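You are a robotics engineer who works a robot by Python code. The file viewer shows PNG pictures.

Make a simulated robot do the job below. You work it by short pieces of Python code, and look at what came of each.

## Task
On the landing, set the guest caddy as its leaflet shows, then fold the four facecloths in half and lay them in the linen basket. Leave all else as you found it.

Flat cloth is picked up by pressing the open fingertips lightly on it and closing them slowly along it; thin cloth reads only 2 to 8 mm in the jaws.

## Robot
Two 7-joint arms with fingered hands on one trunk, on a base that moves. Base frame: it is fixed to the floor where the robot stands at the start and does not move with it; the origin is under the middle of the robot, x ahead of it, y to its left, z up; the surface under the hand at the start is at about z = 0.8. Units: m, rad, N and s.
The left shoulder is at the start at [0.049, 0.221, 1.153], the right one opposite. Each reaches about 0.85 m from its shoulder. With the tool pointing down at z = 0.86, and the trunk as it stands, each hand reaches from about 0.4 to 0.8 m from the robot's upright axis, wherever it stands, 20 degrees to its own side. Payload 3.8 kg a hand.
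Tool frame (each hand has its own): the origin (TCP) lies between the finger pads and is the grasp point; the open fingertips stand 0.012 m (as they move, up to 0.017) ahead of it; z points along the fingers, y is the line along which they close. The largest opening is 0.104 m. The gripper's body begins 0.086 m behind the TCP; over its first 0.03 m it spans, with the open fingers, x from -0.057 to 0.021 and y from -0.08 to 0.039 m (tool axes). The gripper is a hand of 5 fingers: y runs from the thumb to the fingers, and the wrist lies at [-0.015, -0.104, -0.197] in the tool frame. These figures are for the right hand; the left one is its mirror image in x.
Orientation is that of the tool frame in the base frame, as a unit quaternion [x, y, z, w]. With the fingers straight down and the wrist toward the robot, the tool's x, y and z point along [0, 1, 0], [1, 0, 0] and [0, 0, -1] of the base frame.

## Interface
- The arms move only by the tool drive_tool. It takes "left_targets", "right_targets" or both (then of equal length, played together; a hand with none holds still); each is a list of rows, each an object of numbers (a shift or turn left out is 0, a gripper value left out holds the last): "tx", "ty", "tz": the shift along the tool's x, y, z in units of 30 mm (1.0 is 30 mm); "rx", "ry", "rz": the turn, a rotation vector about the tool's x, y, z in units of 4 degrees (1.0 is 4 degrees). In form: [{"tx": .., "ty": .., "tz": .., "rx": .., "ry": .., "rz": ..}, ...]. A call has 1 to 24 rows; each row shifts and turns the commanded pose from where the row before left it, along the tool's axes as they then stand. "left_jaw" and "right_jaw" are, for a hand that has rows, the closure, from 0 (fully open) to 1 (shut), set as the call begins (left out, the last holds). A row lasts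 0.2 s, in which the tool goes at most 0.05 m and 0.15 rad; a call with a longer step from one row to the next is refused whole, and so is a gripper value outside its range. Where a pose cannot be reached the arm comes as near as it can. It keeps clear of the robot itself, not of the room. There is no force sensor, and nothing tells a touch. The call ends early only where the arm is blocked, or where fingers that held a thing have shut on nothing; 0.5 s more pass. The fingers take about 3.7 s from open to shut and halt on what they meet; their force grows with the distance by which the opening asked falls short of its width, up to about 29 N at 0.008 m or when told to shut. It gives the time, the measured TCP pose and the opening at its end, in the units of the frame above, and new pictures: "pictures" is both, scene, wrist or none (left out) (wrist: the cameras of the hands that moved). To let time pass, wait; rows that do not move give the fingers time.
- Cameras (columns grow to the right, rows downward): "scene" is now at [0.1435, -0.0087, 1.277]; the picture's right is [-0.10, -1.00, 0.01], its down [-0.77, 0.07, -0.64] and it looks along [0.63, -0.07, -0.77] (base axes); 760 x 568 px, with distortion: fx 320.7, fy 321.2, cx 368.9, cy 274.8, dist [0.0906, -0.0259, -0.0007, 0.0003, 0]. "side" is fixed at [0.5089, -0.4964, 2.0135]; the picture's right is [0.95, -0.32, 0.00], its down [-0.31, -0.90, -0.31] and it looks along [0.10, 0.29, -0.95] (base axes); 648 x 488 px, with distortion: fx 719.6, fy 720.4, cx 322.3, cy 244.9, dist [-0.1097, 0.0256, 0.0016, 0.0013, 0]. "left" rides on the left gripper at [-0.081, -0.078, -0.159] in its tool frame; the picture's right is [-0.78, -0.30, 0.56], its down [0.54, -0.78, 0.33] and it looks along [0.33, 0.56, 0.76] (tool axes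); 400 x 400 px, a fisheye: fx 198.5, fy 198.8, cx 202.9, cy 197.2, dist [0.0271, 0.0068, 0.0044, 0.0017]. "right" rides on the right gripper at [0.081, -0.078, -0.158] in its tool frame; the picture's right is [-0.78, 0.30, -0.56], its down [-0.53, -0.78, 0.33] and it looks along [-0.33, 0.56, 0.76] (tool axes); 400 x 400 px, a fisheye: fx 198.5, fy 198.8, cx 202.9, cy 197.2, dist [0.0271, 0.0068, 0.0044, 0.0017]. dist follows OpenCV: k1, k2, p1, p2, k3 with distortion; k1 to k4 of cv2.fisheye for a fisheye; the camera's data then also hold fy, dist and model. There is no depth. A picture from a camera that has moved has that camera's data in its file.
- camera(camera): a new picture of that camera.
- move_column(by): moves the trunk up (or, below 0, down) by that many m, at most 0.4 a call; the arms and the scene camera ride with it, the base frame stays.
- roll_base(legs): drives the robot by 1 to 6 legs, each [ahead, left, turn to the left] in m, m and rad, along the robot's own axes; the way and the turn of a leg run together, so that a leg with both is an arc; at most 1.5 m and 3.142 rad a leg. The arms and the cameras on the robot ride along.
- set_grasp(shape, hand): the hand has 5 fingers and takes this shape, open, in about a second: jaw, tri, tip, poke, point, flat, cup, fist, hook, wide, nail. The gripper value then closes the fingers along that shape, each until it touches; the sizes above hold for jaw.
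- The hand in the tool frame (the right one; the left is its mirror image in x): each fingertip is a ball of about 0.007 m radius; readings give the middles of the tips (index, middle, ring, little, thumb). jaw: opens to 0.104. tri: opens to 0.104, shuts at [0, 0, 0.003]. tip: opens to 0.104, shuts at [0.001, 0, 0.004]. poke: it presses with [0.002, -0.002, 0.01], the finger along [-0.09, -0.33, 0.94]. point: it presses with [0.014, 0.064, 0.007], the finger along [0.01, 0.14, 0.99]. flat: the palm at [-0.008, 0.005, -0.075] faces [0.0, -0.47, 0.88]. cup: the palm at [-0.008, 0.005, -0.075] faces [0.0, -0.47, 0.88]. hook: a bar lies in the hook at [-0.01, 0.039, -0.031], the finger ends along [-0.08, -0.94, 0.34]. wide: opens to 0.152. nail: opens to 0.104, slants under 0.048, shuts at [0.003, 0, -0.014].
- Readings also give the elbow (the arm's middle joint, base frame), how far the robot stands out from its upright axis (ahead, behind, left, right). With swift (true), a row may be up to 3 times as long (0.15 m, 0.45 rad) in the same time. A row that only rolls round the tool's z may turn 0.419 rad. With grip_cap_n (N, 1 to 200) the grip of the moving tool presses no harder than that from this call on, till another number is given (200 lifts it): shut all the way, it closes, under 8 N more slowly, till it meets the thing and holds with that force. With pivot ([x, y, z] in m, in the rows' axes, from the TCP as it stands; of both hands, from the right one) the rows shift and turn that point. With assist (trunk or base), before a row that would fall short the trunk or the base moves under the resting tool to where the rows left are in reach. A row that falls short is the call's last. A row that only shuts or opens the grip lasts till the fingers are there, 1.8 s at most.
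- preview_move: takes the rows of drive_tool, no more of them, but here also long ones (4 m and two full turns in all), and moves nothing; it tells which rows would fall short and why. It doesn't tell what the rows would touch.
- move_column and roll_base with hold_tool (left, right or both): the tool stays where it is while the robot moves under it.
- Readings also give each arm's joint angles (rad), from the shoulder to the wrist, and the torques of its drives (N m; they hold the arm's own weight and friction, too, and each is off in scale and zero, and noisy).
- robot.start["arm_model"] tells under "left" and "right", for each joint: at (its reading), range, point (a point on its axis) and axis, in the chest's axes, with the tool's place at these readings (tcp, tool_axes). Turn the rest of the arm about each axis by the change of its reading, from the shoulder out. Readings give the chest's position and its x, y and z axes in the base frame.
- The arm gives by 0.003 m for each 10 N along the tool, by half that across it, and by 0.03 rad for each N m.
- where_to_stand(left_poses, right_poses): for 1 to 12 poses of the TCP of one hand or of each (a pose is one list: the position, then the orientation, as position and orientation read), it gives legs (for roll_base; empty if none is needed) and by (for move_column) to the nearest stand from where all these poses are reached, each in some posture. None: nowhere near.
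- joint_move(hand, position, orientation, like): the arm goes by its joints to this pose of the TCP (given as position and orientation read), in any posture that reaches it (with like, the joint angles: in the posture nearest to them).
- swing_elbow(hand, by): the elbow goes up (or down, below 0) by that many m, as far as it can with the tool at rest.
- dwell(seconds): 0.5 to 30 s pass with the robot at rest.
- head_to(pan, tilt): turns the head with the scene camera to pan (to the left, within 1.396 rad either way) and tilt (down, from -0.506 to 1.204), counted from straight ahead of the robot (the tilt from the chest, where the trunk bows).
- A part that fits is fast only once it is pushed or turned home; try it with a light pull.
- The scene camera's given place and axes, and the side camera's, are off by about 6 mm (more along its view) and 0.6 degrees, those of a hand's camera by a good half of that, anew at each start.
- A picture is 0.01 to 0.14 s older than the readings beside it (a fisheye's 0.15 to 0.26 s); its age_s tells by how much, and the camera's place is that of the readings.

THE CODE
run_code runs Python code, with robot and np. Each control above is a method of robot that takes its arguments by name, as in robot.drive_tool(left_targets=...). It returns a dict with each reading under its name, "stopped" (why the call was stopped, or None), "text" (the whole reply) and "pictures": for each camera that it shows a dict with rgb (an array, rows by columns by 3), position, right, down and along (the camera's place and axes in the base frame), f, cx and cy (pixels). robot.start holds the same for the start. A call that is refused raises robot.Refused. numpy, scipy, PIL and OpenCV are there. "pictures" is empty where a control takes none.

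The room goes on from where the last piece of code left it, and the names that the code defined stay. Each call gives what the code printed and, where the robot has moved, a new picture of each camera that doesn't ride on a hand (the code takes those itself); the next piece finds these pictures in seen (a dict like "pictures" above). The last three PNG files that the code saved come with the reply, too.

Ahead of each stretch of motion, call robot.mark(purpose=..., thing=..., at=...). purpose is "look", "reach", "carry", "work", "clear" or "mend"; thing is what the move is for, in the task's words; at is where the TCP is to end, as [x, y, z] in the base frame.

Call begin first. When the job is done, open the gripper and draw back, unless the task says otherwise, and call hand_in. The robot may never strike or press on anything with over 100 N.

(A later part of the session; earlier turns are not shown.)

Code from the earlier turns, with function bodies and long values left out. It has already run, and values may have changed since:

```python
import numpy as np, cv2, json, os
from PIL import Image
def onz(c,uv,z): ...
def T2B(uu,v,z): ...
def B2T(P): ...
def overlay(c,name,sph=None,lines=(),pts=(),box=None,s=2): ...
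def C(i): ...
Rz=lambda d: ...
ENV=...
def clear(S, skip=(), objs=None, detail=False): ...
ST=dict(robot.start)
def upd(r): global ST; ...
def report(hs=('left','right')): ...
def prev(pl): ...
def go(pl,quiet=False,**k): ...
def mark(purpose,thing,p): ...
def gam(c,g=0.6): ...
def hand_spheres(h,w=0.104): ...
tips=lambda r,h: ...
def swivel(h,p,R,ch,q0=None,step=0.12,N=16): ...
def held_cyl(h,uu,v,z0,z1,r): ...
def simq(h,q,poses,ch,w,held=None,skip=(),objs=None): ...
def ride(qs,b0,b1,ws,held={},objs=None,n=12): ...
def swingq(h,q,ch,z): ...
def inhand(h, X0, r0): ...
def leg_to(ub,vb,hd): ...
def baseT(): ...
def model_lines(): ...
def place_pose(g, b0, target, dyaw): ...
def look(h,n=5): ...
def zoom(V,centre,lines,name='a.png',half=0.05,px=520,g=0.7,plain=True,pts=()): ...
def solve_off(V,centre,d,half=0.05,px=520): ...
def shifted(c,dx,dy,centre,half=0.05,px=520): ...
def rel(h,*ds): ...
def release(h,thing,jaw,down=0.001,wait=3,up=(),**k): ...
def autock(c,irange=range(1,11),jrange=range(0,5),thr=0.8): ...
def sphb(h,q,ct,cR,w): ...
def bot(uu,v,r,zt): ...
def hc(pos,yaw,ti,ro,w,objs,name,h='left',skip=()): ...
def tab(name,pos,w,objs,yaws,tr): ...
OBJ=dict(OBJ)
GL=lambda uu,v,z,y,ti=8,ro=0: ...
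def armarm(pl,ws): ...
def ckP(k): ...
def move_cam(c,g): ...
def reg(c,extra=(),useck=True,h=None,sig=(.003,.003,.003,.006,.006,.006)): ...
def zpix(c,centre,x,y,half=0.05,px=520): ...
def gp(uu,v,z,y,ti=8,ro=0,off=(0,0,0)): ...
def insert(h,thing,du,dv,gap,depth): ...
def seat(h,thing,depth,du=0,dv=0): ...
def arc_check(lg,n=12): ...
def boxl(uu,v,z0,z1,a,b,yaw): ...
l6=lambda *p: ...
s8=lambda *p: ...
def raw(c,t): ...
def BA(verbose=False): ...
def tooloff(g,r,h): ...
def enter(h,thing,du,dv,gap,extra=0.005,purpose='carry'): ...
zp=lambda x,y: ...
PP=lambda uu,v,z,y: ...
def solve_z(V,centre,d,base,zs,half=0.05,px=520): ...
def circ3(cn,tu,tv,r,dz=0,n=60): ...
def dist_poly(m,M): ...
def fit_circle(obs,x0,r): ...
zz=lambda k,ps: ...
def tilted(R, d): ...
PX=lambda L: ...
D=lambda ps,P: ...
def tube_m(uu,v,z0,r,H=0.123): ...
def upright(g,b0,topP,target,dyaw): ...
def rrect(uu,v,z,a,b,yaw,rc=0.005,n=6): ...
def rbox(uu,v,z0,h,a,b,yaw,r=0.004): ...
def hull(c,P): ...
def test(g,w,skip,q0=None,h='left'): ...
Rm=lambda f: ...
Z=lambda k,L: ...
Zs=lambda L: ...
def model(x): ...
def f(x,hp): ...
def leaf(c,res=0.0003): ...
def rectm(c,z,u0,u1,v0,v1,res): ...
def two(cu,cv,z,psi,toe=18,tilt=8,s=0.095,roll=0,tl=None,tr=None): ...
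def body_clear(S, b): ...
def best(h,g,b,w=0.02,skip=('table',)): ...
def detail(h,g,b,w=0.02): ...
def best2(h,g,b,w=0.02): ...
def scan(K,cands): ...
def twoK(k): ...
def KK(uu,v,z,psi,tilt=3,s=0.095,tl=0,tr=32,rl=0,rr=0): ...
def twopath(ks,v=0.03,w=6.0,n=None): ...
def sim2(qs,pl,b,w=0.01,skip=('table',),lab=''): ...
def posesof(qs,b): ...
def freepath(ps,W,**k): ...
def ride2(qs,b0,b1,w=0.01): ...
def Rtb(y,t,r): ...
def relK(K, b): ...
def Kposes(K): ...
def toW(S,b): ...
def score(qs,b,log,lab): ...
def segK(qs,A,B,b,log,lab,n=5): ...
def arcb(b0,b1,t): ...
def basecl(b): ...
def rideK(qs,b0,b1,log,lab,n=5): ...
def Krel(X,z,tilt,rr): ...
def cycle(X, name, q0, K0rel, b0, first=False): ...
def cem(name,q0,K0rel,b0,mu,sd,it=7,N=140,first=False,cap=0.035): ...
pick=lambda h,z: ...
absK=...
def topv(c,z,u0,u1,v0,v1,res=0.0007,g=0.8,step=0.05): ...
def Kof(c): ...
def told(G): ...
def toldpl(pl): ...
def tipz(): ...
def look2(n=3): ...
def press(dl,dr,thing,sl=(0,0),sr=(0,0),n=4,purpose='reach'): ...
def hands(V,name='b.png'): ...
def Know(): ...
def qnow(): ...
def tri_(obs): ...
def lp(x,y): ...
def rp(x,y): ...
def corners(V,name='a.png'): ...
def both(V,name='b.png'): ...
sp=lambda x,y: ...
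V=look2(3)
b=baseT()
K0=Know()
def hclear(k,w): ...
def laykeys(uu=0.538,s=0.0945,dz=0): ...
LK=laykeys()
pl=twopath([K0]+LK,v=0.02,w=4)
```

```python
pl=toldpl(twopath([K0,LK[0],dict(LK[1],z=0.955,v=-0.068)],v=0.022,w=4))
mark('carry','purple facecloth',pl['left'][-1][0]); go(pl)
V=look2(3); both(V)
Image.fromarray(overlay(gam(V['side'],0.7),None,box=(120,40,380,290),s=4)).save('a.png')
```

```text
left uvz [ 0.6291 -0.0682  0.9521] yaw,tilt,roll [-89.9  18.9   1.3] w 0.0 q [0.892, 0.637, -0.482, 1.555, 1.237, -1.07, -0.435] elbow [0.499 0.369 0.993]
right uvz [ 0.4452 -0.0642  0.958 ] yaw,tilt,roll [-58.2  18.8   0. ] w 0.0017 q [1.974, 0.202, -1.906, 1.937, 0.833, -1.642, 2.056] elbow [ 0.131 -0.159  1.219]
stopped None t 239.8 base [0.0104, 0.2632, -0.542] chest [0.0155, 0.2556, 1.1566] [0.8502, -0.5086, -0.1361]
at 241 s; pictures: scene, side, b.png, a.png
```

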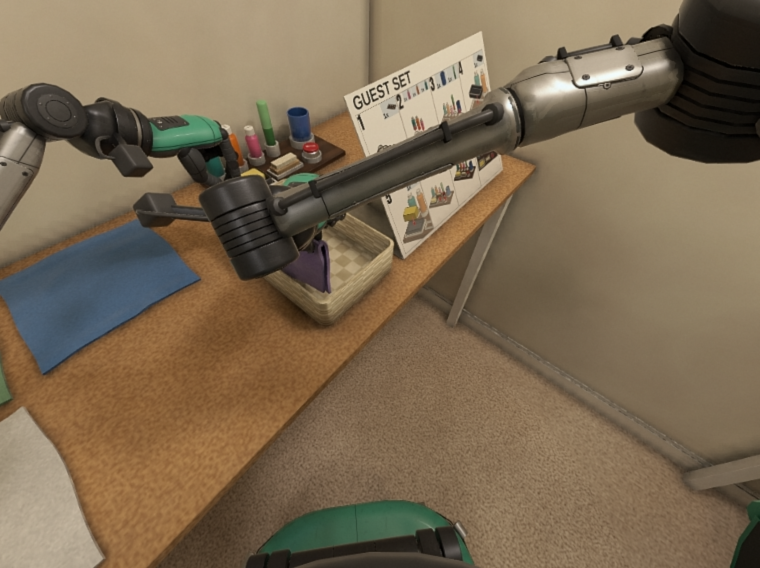

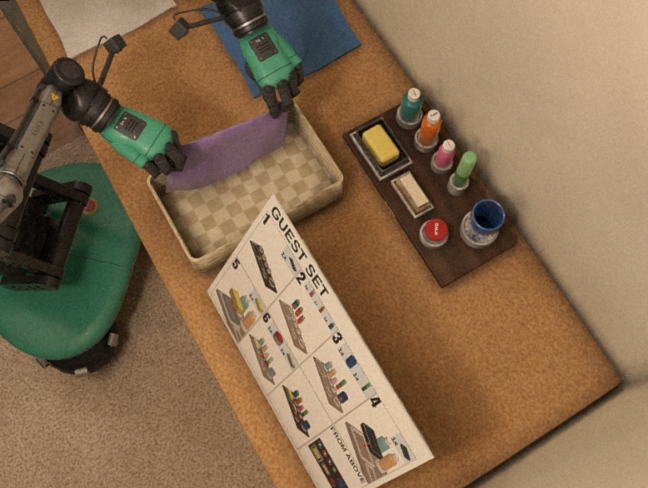

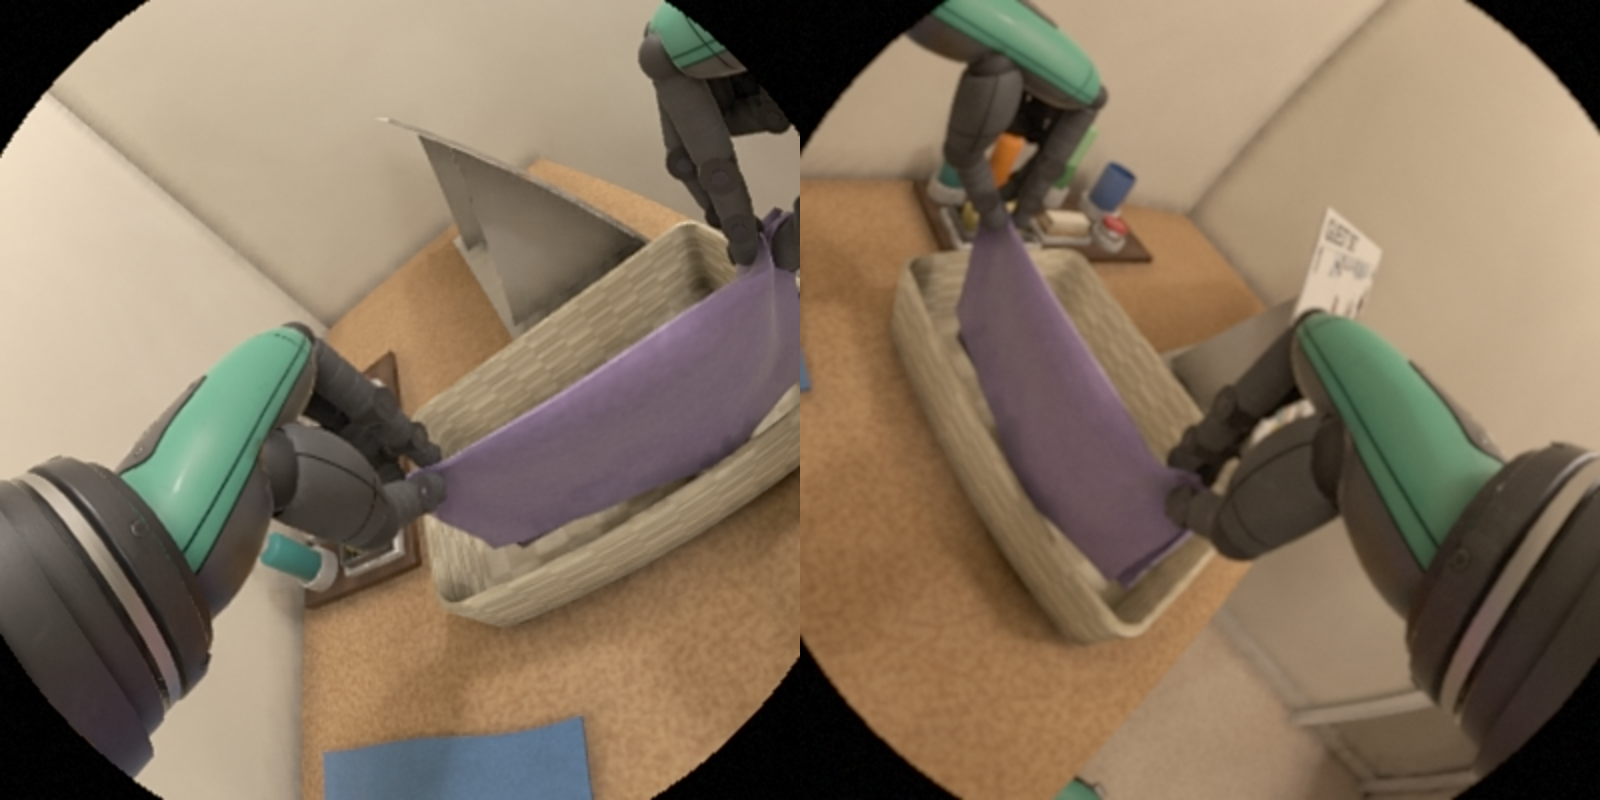

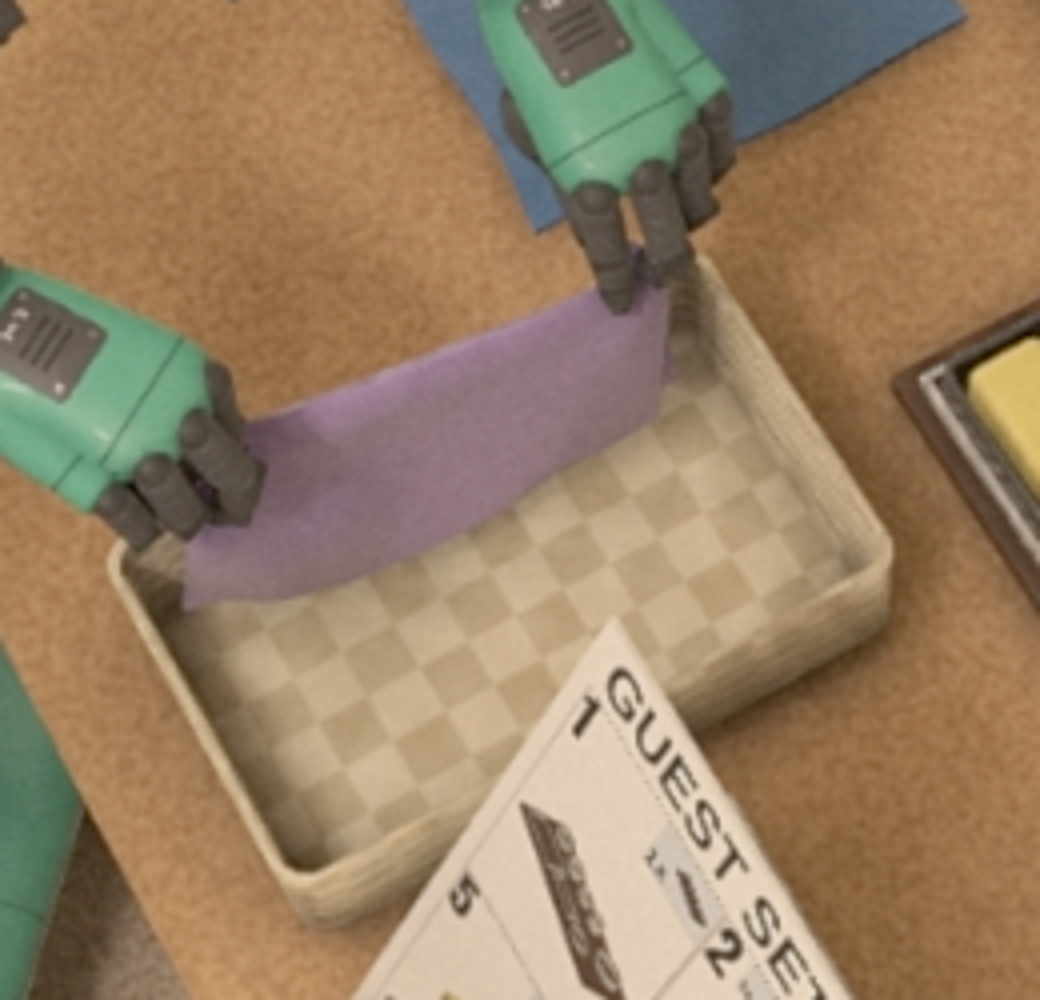

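```python
def rimlines(z=0.875):
    cs=[(0.390,-0.027),(0.675,-0.027),(0.675,-0.198),(0.390,-0.198),(0.390,-0.027)]
    return [np.array([T2B(*(np.array(a)*(1-t)+np.array(c)*t),z) for t in np.linspace(0,1,20)]) for a,c in zip(cs[:-1],cs[1:])]
ims=[overlay(gam(V[k],0.7),None,lines=rimlines(),box=bx,s=3) for k,bx in (('left',(150,80,400,330)),('right',(20,100,270,350)))]
Image.fromarray(np.hstack(ims)).save('b.png')
Image.fromarray(overlay(gam(V['side'],0.7),None,lines=rimlines(),pts=list(tips(ST,'left')[:2])+list(tips(ST,'right')[:2]),box=(120,40,380,290),s=4)).save('a.png')
```

```text
at 241 s; pictures: b.png, a.png
```

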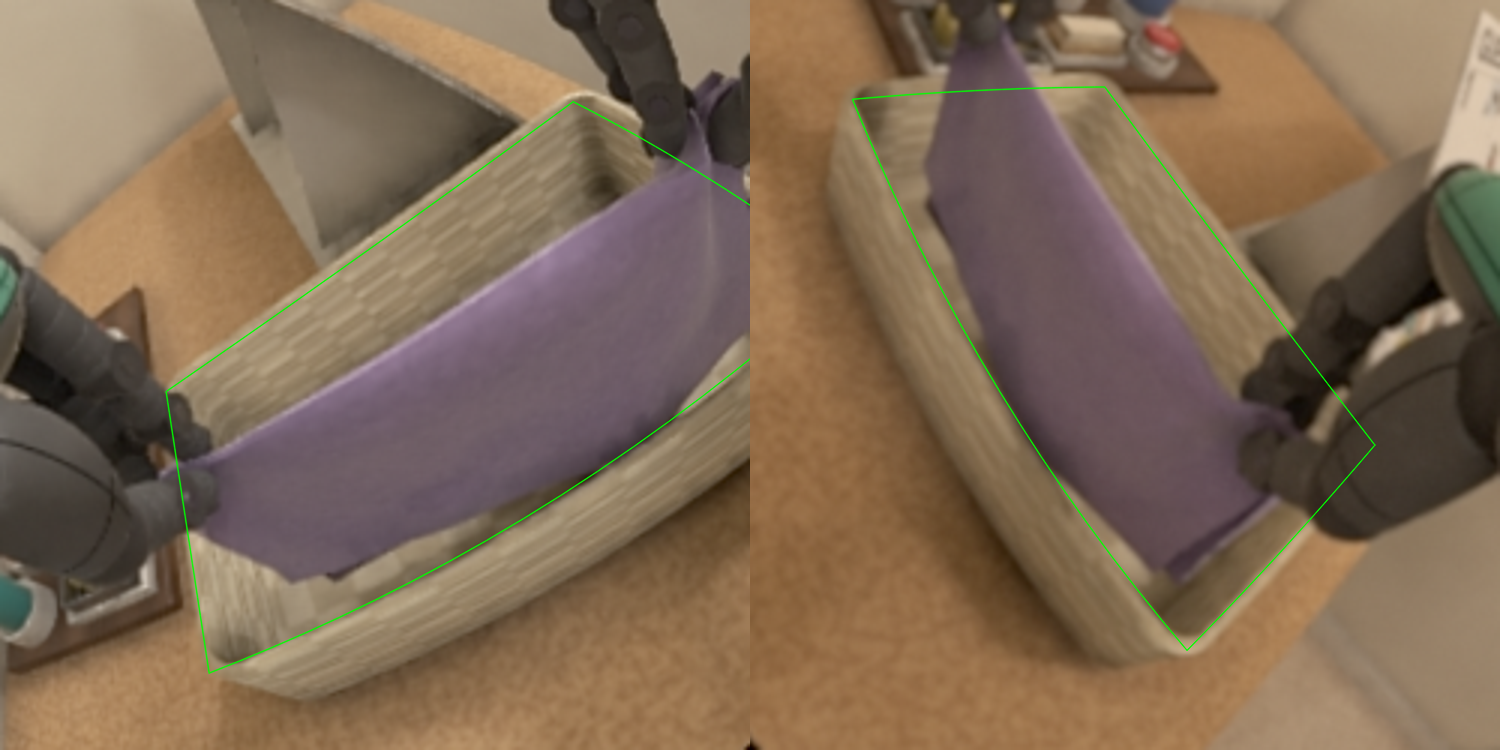

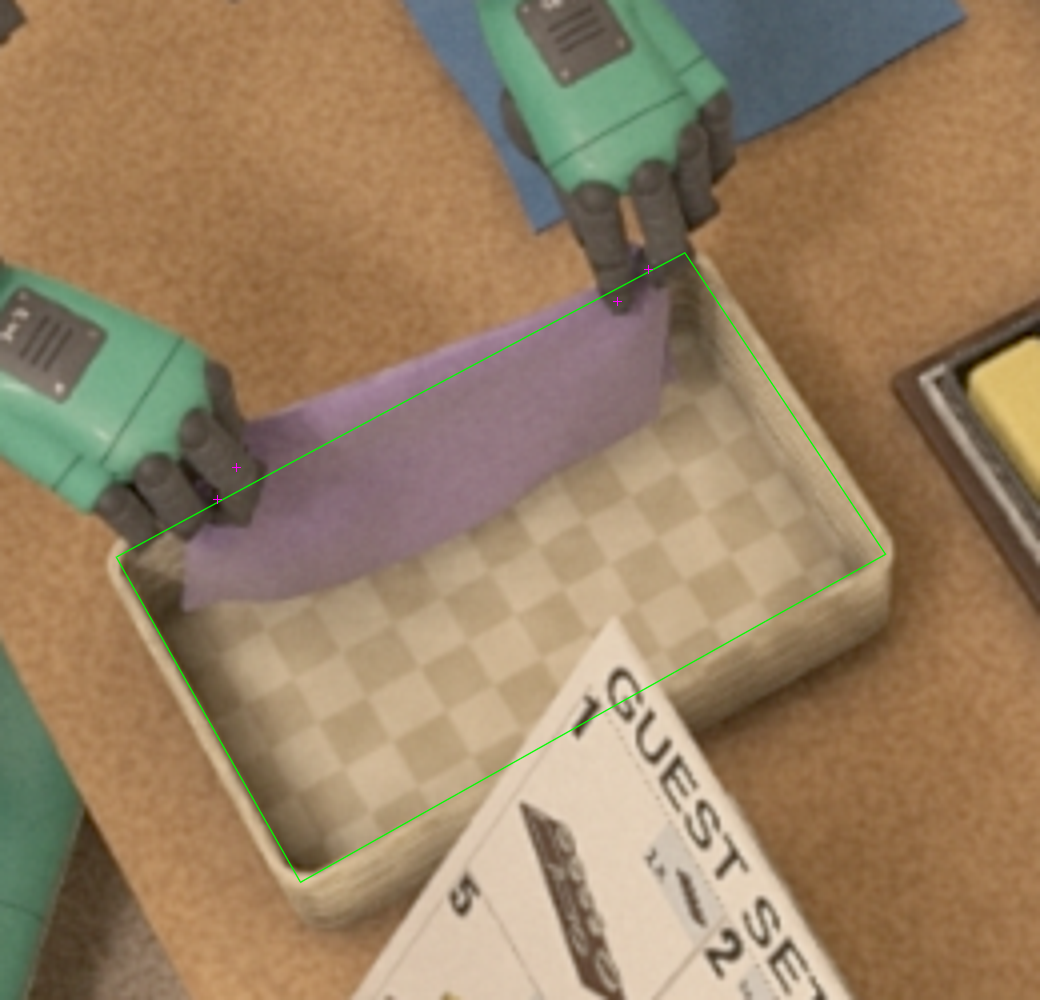

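```python
K0=Know()
pl=toldpl(twopath([K0,LK[1],LK[2],LK[3]],v=0.018,w=4))
mark('carry','purple facecloth',pl['left'][-1][0]); go(pl); tipz()
V=look2(3); both(V)
Image.fromarray(overlay(gam(V['side'],0.7),None,box=(120,40,380,290),s=4)).save('a.png')
```

```text
left uvz [ 0.6292 -0.1571  0.846 ] yaw,tilt,roll [-90.1  22.1   2.5] w 0.0 q [0.918, 0.358, -0.576, 1.133, 1.203, -0.806, -0.716] elbow [0.468 0.295 0.971]
right uvz [ 0.4461 -0.155   0.8527] yaw,tilt,roll [-58.   21.9  -3.3] w 0.0017 q [1.845, 0.248, -2.166, 1.782, 0.583, -1.433, 2.096] elbow [ 0.124 -0.175  1.175]
stopped None t 243.2 base [0.0104, 0.2632, -0.542] chest [0.0158, 0.2554, 1.157] [0.8502, -0.5086, -0.1361]
left [[0.6211, -0.1581, 0.8426], [0.6396, -0.1524, 0.843], [0.6247, -0.1446, 0.8384]] [16.01, 1.65, 4.81, 4.96, 0.32, 1.12, 0.01]
right [[0.4505, -0.1483, 0.8492], [0.4374, -0.1568, 0.8498], [0.4346, -0.1393, 0.8425]] [12.55, 0.36, 8.53, -0.85, -0.55, -0.74, -0.02]
at 243 s; pictures: scene, side, b.png, a.png
```

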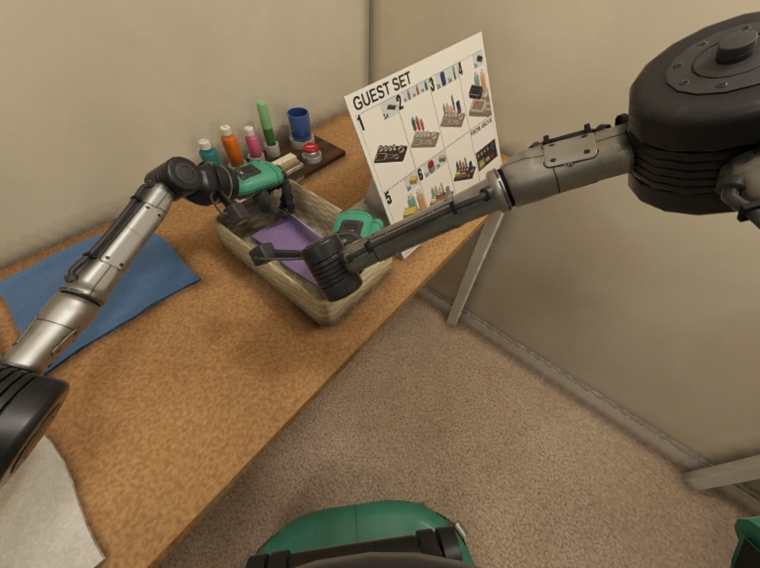

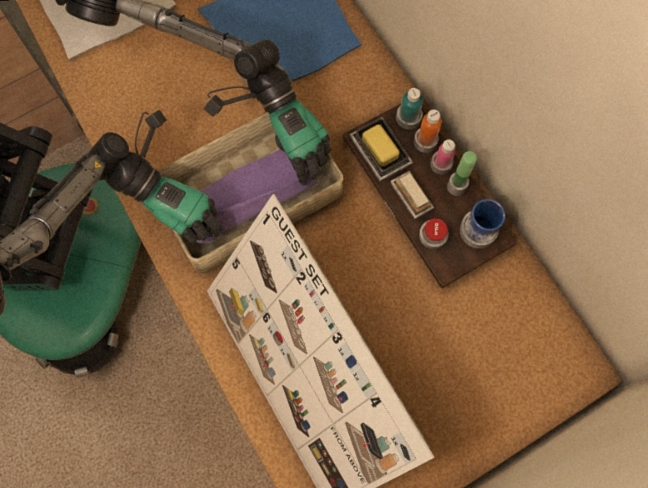

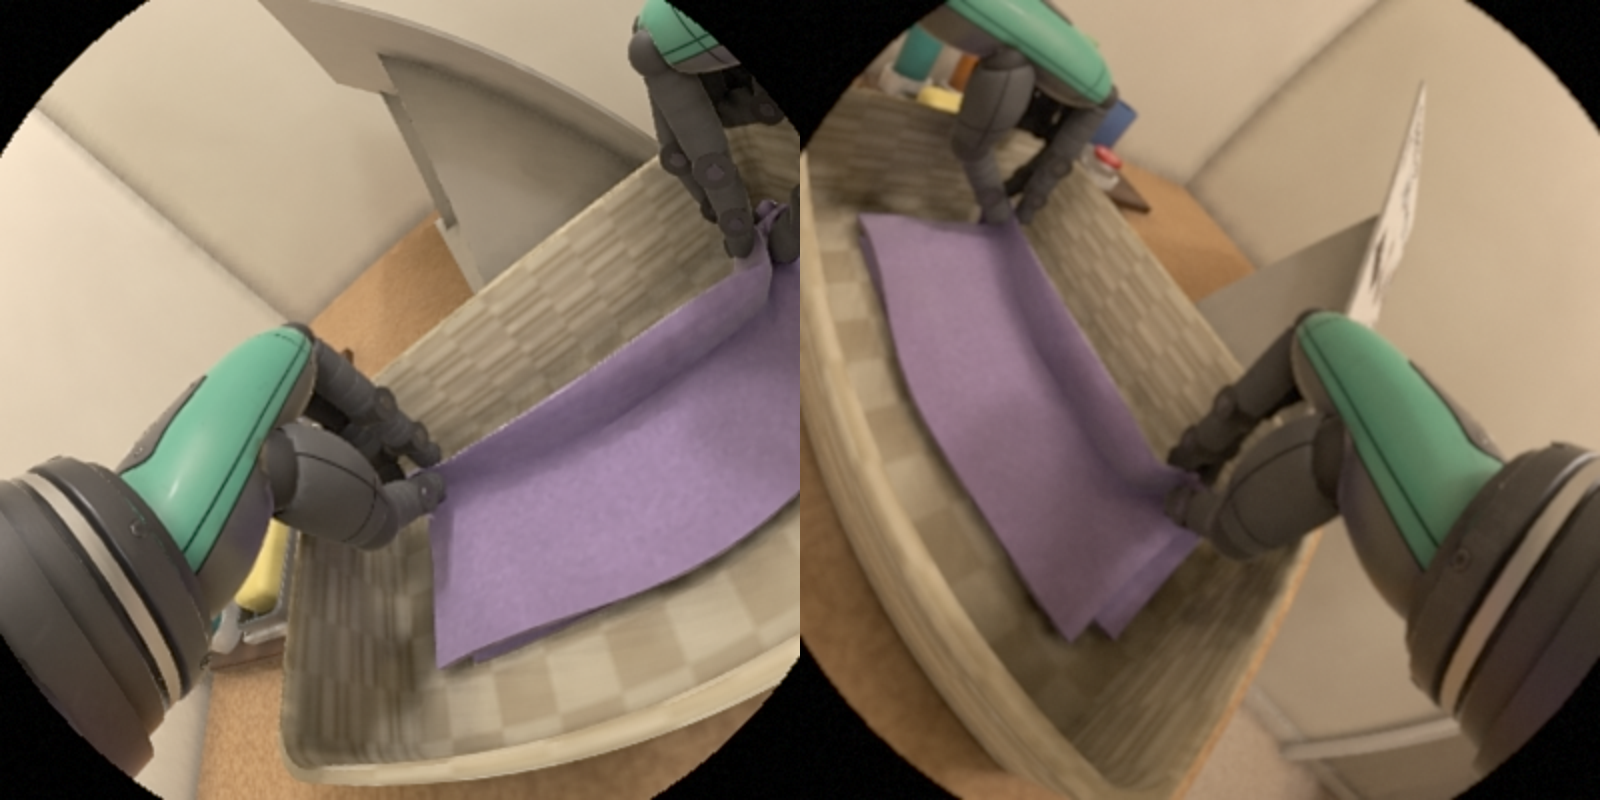

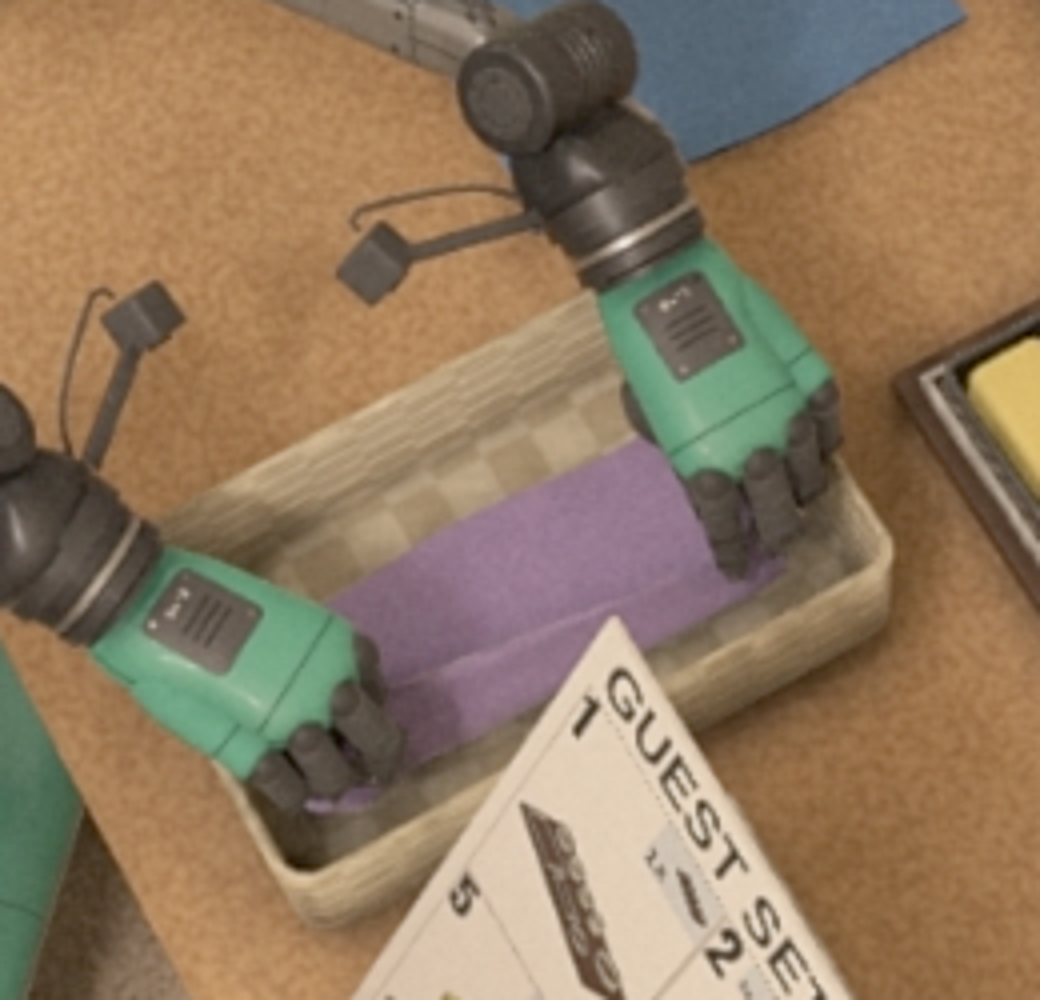

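```python
ds=[(0,0,0),(0,-0.001,0.001),(0,-0.002,0.004),(0,-0.004,0.012),(0,-0.005,0.026),(0,-0.004,0.042),(0,0.0,0.055),(0,0.004,0.062)]
pl={h:rel(h,*ds) for h in ('left','right')}
q2=sim2(qnow(),pl,b,w=0.02,lab='release')
mark('clear','purple facecloth',pl['left'][-1][0]); go(pl,left_jaw=0.81,right_jaw=0.81); tipz()
V=look2(3); both(V)
Image.fromarray(overlay(gam(V['side'],0.7),None,box=(120,40,380,290),s=4)).save('a.png')
```

```text
release n 8 arm-arm 0.054
    l (0.005, 'bR', 1, 3) body 0.044 err 0.0000 lim (0.76, 2) q2max 0.41 [ 0.96  0.41 -0.57  1.26  1.16 -0.9  -0.56] elb [0.49 0.3  0.99] reach 0.54
    r (0.0084, 'bR', 6, 2) body 0.036 err 0.0000 lim (0.4, 3) q2max 0.30 [ 1.96  0.3  -2.09  1.88  0.68 -1.47  2.02] elb [ 0.11 -0.18  1.21] reach 0.42
left uvz [ 0.6292 -0.1533  0.9079] yaw,tilt,roll [-90.   22.1   2.6] w 0.0208 q [0.976, 0.403, -0.565, 1.25, 1.162, -0.908, -0.578] elbow [0.481 0.299 0.986]
right uvz [ 0.4451 -0.1511  0.9147] yaw,tilt,roll [-58.   21.9  -3.3] w 0.0201 q [1.96, 0.3, -2.086, 1.869, 0.684, -1.475, 2.014] elbow [ 0.109 -0.18   1.209]
stopped None t 246.0 base [0.0104, 0.2632, -0.542] chest [0.0157, 0.2555, 1.1564] [0.8501, -0.5085, -0.1365]
left [[0.6205, -0.1713, 0.9105], [0.6382, -0.171, 0.911], [0.6295, -0.1382, 0.899]] [16.12, 1.17, 5.05, 4.53, 0.58, 0.81, 0.07]
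right [[0.4615, -0.1613, 0.9164], [0.4471, -0.17, 0.918], [0.4363, -0.1378, 0.9051]] [11.92, -0.34, 9.29, -2.54, -0.8, -0.5, 0.04]
at 246 s; pictures: scene, side, b.png, a.png
```

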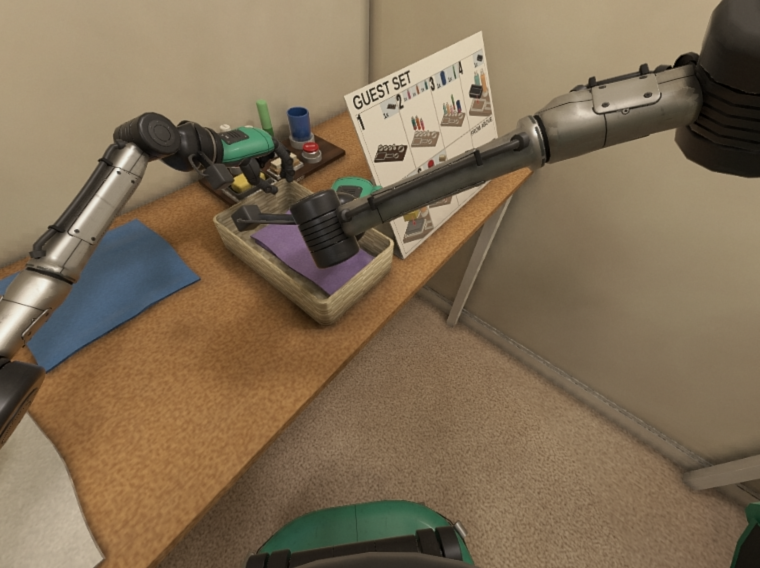

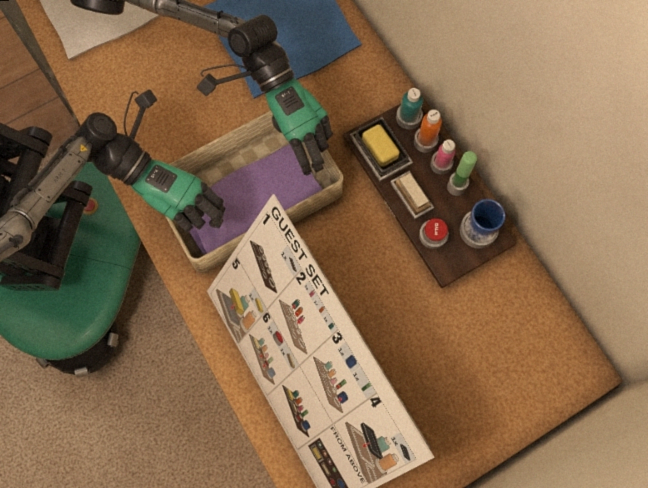

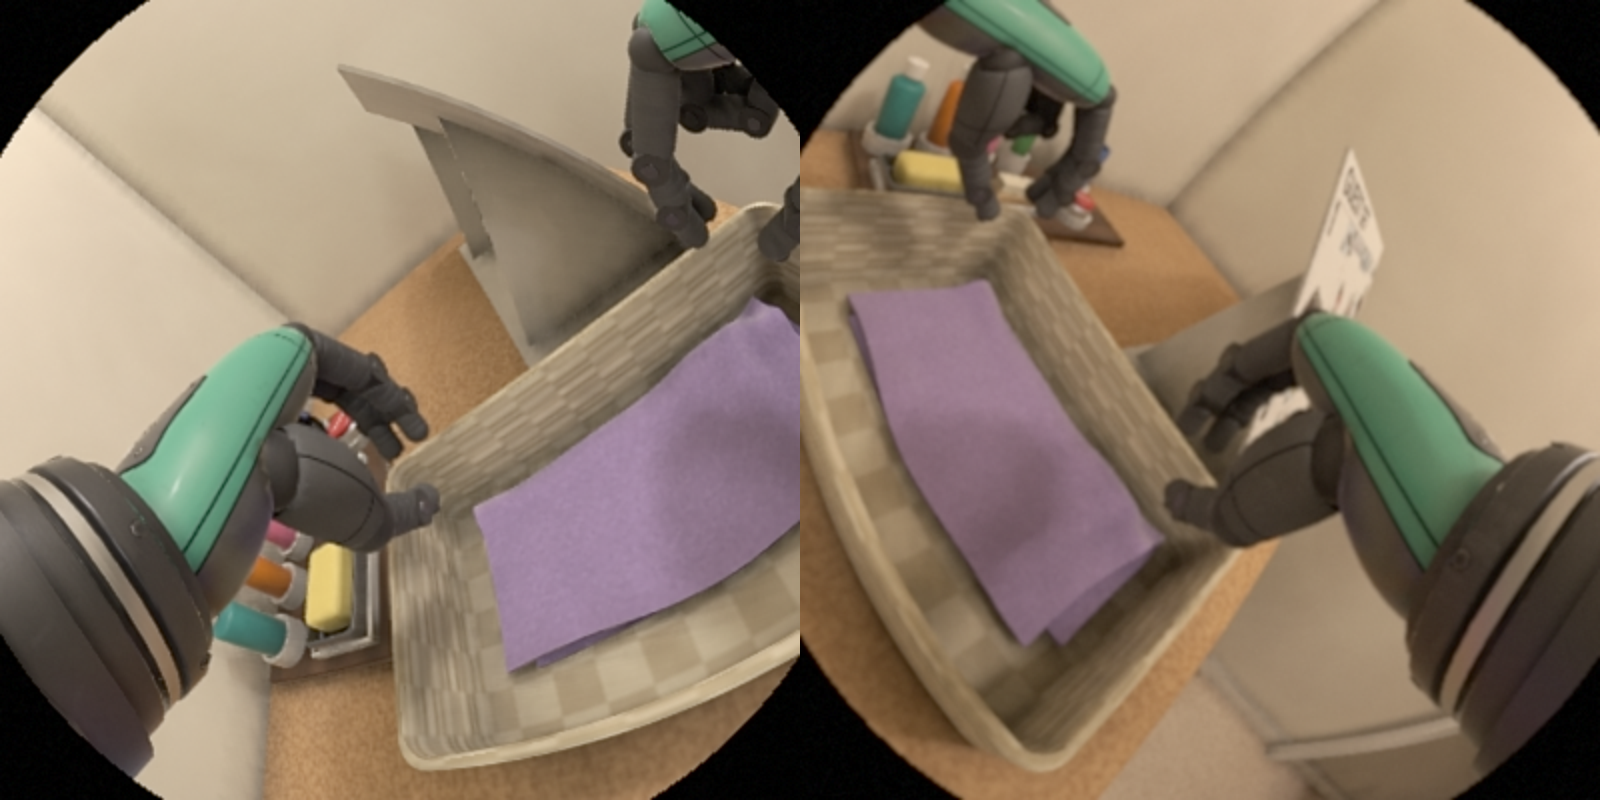

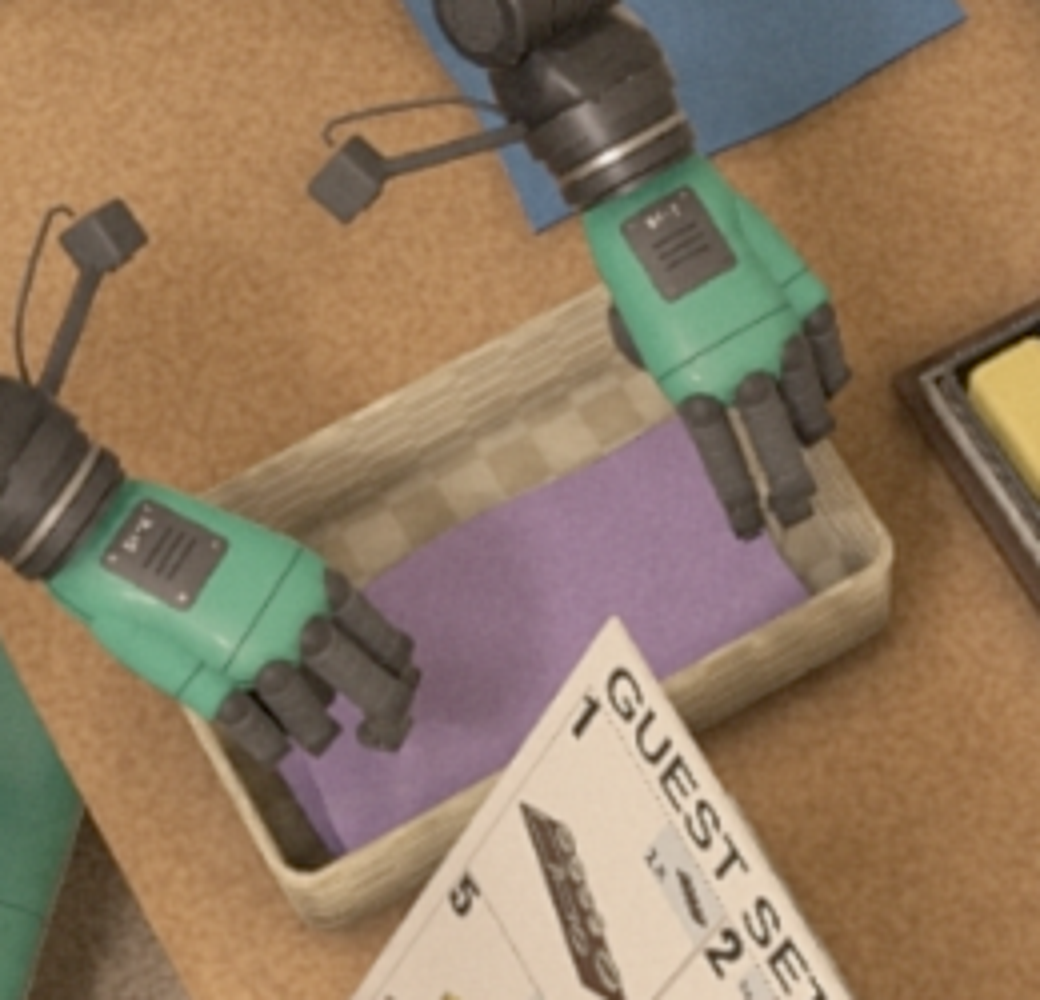

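```python
for n,k,p,z in [('topL','left',(255,336),0.814),('botL','left',(268.5,333.5),0.811),('topR','right',(112,322.5),0.814),('botR','right',(131.5,322.5),0.811),('foldL','left',(238,254),0.822),('foldR','right',(181,271),0.822)]: print(n,B2T(onz(V[k],p,z)).round(3))
Image.fromarray(np.hstack([topv(V['left'],0.813,0.37,0.70,-0.22,0.0,res=0.0005),topv(V['right'],0.813,0.37,0.70,-0.22,0.0,res=0.0005),topv(V['side'],0.813,0.37,0.70,-0.22,0.0,res=0.0005)])).save('a.png')
```

```text
topL [ 0.646 -0.069  0.814]
botL [ 0.631 -0.067  0.811]
topR [ 0.419 -0.072  0.814]
botR [ 0.405 -0.091  0.811]
foldL [ 0.641 -0.179  0.822]
foldR [ 0.413 -0.19   0.822]
at 246 s; pictures: a.png
```

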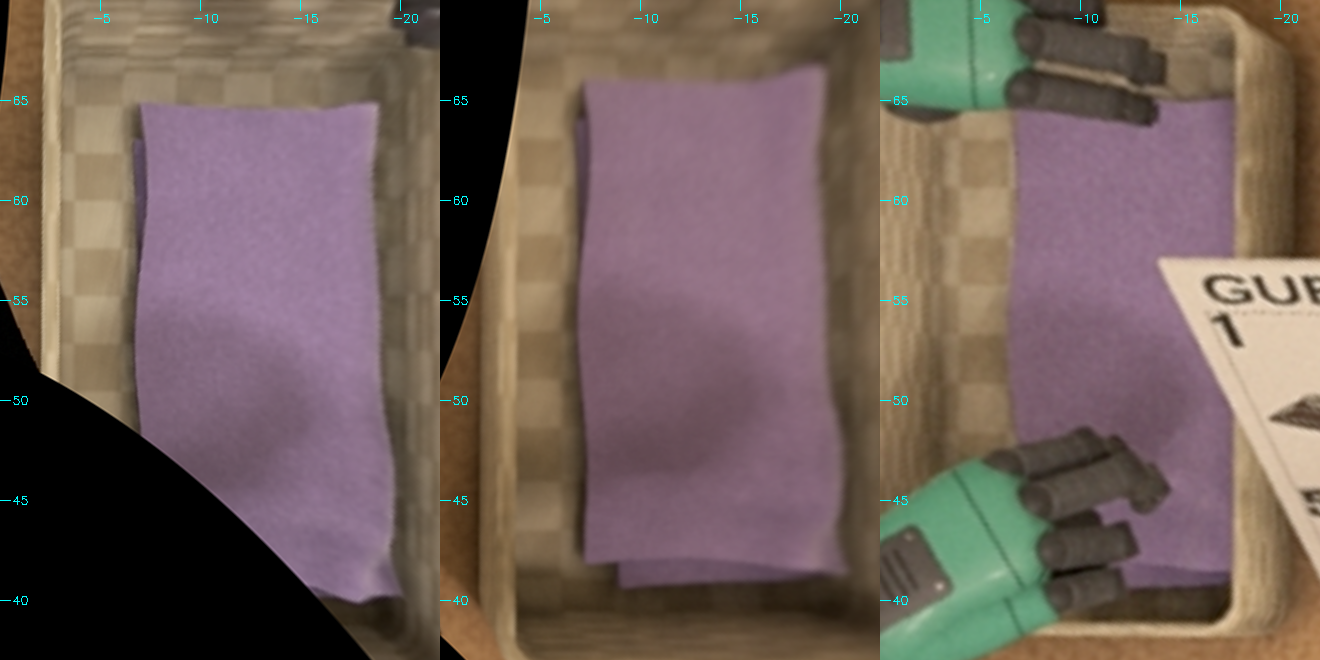

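```python
def relKK(k,b): 
    k=dict(k); d=Rz(-b[2])[:2,:2]@np.array((k['u']-b[0],k['v']-b[1])); k.update(u=d[0],v=d[1],psi=k['psi']-b[2]); return k
def rnd(k): return {a:round(float(x),3) for a,x in k.items()}
b=baseT(); K0=Know(); print(rnd(K0),rnd(relKK(K0,b)))
Kp=KK(0.760,0.170,0.816,-1,1,s=0.095,tl=4,tr=4,rl=4,rr=4)
for Sp,rd,kc,Sb in [((0.12,0.14,-10),KK(0.60,0.07,0.925,-5,4,tl=4,tr=8,rl=4,rr=4),KK(0.56,0.08,0.998,-25,15,s=0.094,rr=4),(0.07,0.255,-43)),
                    ((0.12,0.16,-13),KK(0.60,0.09,0.925,0,4,tl=4,tr=8,rl=4,rr=4),KK(0.56,0.09,0.998,-28,15,s=0.094,rr=4),(0.08,0.255,-41))]:
    print('=====',Sp,rnd(relKK(Kp,Sp)))
    q1=sim2(qnow(),twopath([K0,absK(rd,b)]),b,w=0.045,lab='ready'); ride2(q1,b,Sp,0.045); print(arc_check(leg_to(*Sp)).min())
    q2=sim2(q1,twopath([absK(rd,Sp),dict(Kp,z=0.85),Kp]),Sp,w=0.045,lab='approach')
    q3=sim2(q2,twopath([Kp,dict(Kp,z=0.925,u=Kp['u']-0.01,tilt=4),absK(kc,Sp)]),Sp,lab='lift'); ride2(q3,Sp,Sb); print(rnd(absK(kc,Sb)))
    q4=sim2(q3,twopath([absK(kc,Sb)]+laykeys()),Sb,lab='lay')
```

```text
{'u': 0.538, 'v': -0.154, 'z': 0.911, 'psi': -89.729, 'tilt': 22.0, 's': 0.095, 'tl': 0.271, 'tr': 31.729, 'rl': -2.6, 'rr': -3.3} {'u': 0.622, 'v': 0.029, 'z': 0.911, 'psi': -46.075, 'tilt': 22.0, 's': 0.095, 'tl': 0.271, 'tr': 31.729, 'rl': -2.6, 'rr': -3.3}
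===== (0.12, 0.14, -10) {'u': 0.625, 'v': 0.141, 'z': 0.816, 'psi': 9.0, 'tilt': 1.0, 's': 0.095, 'tl': 4.0, 'tr': 4.0, 'rl': 4.0, 'rr': 4.0}
ready n 9 arm-arm 0.025
    l (0.0344, 'bL', 19, 6) body 0.047 err 0.0000 lim (0.64, 6) q2max 0.58 [ 0.87  0.58 -0.55  1.73  0.64 -1.36  0.46] elb [0.49 0.36 0.98] reach 0.45
    r (0.0356, 'bN', 19, 0) body 0.040 err 0.0000 lim (0.47, 3) q2max 0.47 [ 1.98  0.47 -2.01  1.69  1.04 -0.95  1.47] elb [ 0.07 -0.2   1.21] reach 0.46
  ride [  0.07   0.25 -43.65] [  0.12   0.14 -10.  ] {'left': (0.037, 'bL', 19), 'right': (0.037, 'bL', 19)}
0.024
approach n 8 arm-arm 0.017
    l (0.0433, 'wallL', 51, 5) body 0.056 err 0.0000 lim (0.64, 6) q2max 0.64 [ 0.69  0.63 -0.54  1.61  0.5  -1.2   0.6 ] elb [0.38 0.48 0.96] reach 0.47
    r (0.0524, 'bL', 19, 0) body 0.029 err 0.0000 lim (0.54, 3) q2max 0.43 [ 1.7   0.14 -2.03  1.13  1.15 -0.69  1.14] elb [ 0.42 -0.15  1.14] reach 0.55
lift n 12 arm-arm 0.017
    l (0.0354, 'wallL', 51, 6) body 0.058 err 0.0000 lim (0.57, 6) q2max 0.70 [ 0.87  0.68 -0.46  1.86  0.84 -1.25  0.19] elb [0.41 0.49 1.  ] reach 0.42
    r (0.0739, 'bL', 33, 0) body 0.030 err 0.0000 lim (0.43, 4) q2max 0.57 [ 2.14  0.57 -1.98  2.08  0.85 -1.11  1.71] elb [ 0.35 -0.26  1.25] reach 0.37
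  ride [  0.12   0.14 -10.  ] [  0.07   0.26 -43.  ] {'left': (0.0436, 'wallL', 51), 'right': (0.109, 'bL', 19)}
{'u': 0.534, 'v': -0.068, 'z': 0.998, 'psi': -68.0, 'tilt': 15.0, 's': 0.094, 'tl': 0.0, 'tr': 32.0, 'rl': 0.0, 'rr': 4.0}
lay n 12 arm-arm 0.058
    l (0.0107, 'bF', 11, 11) body 0.042 err 0.0000 lim (0.7, 4) q2max 0.68 [ 0.91  0.33 -0.56  1.14  1.17 -0.81 -0.71] elb [0.47 0.29 0.97] reach 0.55
    r (0.0106, 'bR', 6, 11) body 0.032 err 0.0000 lim (0.31, 3) q2max 0.53 [ 1.91  0.23 -2.26  1.82  0.62 -1.4   2.18] elb [ 0.14 -0.17  1.19] reach 0.43
===== (0.12, 0.16, -13) {'u': 0.621, 'v': 0.154, 'z': 0.816, 'psi': 12.0, 'tilt': 1.0, 's': 0.095, 'tl': 4.0, 'tr': 4.0, 'rl': 4.0, 'rr': 4.0}
ready n 10 arm-arm 0.025
    l (0.0313, 'bL', 19, 6) body 0.047 err 0.0000 lim (0.61, 6) q2max 0.61 [ 0.82  0.61 -0.52  1.79  0.6  -1.4   0.53] elb [0.49 0.37 0.98] reach 0.44
    r (0.0359, 'bN', 19, 0) body 0.040 err 0.0000 lim (0.47, 3) q2max 0.44 [ 1.97  0.42 -2.01  1.62  1.08 -0.88  1.36] elb [ 0.08 -0.2   1.21] reach 0.47
  ride [  0.07   0.25 -43.65] [  0.12   0.16 -13.  ] {'left': (0.0395, 'bL', 19), 'right': (0.037, 'bL', 19)}
0.02
approach n 7 arm-arm 0.017
    l (0.0332, 'wallL', 51, 5) body 0.058 err 0.0000 lim (0.61, 6) q2max 0.66 [ 0.65  0.65 -0.51  1.65  0.47 -1.22  0.65] elb [0.39 0.49 0.96] reach 0.46
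    r (0.0568, 'bL', 19, 0) body 0.027 err 0.0000 lim (0.5, 2) q2max 0.38 [ 1.69  0.1  -2.02  1.08  1.2  -0.66  1.06] elb [ 0.4  -0.14  1.13] reach 0.56
lift n 13 arm-arm 0.017
    l (0.0291, 'wallL', 51, 7) body 0.059 err 0.0000 lim (0.55, 6) q2max 0.72 [ 0.87  0.69 -0.43  1.82  0.91 -1.24  0.09] elb [0.43 0.5  1.  ] reach 0.43
    r (0.0739, 'bL', 33, 0) body 0.028 err 0.0000 lim (0.45, 4) q2max 0.50 [ 2.16  0.5  -1.98  2.07  0.87 -1.17  1.78] elb [ 0.33 -0.23  1.26] reach 0.37
  ride [  0.12   0.16 -13.  ] [  0.08   0.26 -41.  ] {'left': (0.0407, 'wallL', 51), 'right': (0.109, 'bL', 19)}
{'u': 0.562, 'v': -0.044, 'z': 0.998, 'psi': -69.0, 'tilt': 15.0, 's': 0.094, 'tl': 0.0, 'tr': 32.0, 'rl': 0.0, 'rr': 4.0}
lay n 12 arm-arm 0.058
    l (0.0107, 'bF', 11, 11) body 0.040 err 0.0000 lim (0.69, 2) q2max 0.67 [ 0.92  0.29 -0.59  1.13  1.14 -0.81 -0.7 ] elb [0.47 0.3  0.97] reach 0.56
    r (0.0106, 'bR', 6, 11) body 0.035 err 0.0000 lim (0.27, 3) q2max 0.48 [ 1.94  0.28 -2.29  1.89  0.61 -1.42  2.22] elb [ 0.15 -0.18  1.2 ] reach 0.41
at 246 s; pictures: none, as the robot has not moved
```

```python
Sp=(0.12,0.14,-10); rd=KK(0.60,0.08,0.925,-3,4,tl=6,tr=8,rl=3.5,rr=3.5)
pl=toldpl(twopath([K0,dict(absK(rd,b))],v=0.03,w=5))
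mark('reach','blue facecloth',T2B(0.76,0.265,0.816)); go(pl,left_jaw=0.54,right_jaw=0.54,quiet=True)
lg=leg_to(*Sp); print(lg,arc_check(lg).min()); ride2(qnow(),baseT(),Sp,0.048)
r=upd(robot.roll_base(legs=[lg])); report(); print(baseT())
V=look2(3); both(V)
```

```text
[0.0999, -0.0797, 0.5874] 0.024
  ride [  0.07   0.25 -43.65] [  0.12   0.14 -10.  ] {'left': (0.0381, 'bL', 19), 'right': (0.0446, 'bL', 19)}
left uvz [0.7433 0.2028 0.9225] yaw,tilt,roll [-19.2   4.2  -3.4] w 0.0475 q [0.855, 0.606, -0.543, 1.751, 0.649, -1.36, 0.449] elbow [0.413 0.466 0.98 ]
right uvz [0.7023 0.0244 0.929 ] yaw,tilt,roll [-5.   4.2  3.4] w 0.0475 q [1.974, 0.428, -1.988, 1.646, 1.061, -0.946, 1.414] elbow [ 0.376 -0.23   1.212]
stopped None t 250.8 base [0.0841, 0.1616, 0.038] chest [0.0945, 0.1616, 1.1558] [0.9897, 0.0409, -0.1373]
(np.float64(0.11732654748872992), np.float64(0.13936230212785236), np.float64(-10.422760378502872))
at 251 s; pictures: scene, side, b.png
```

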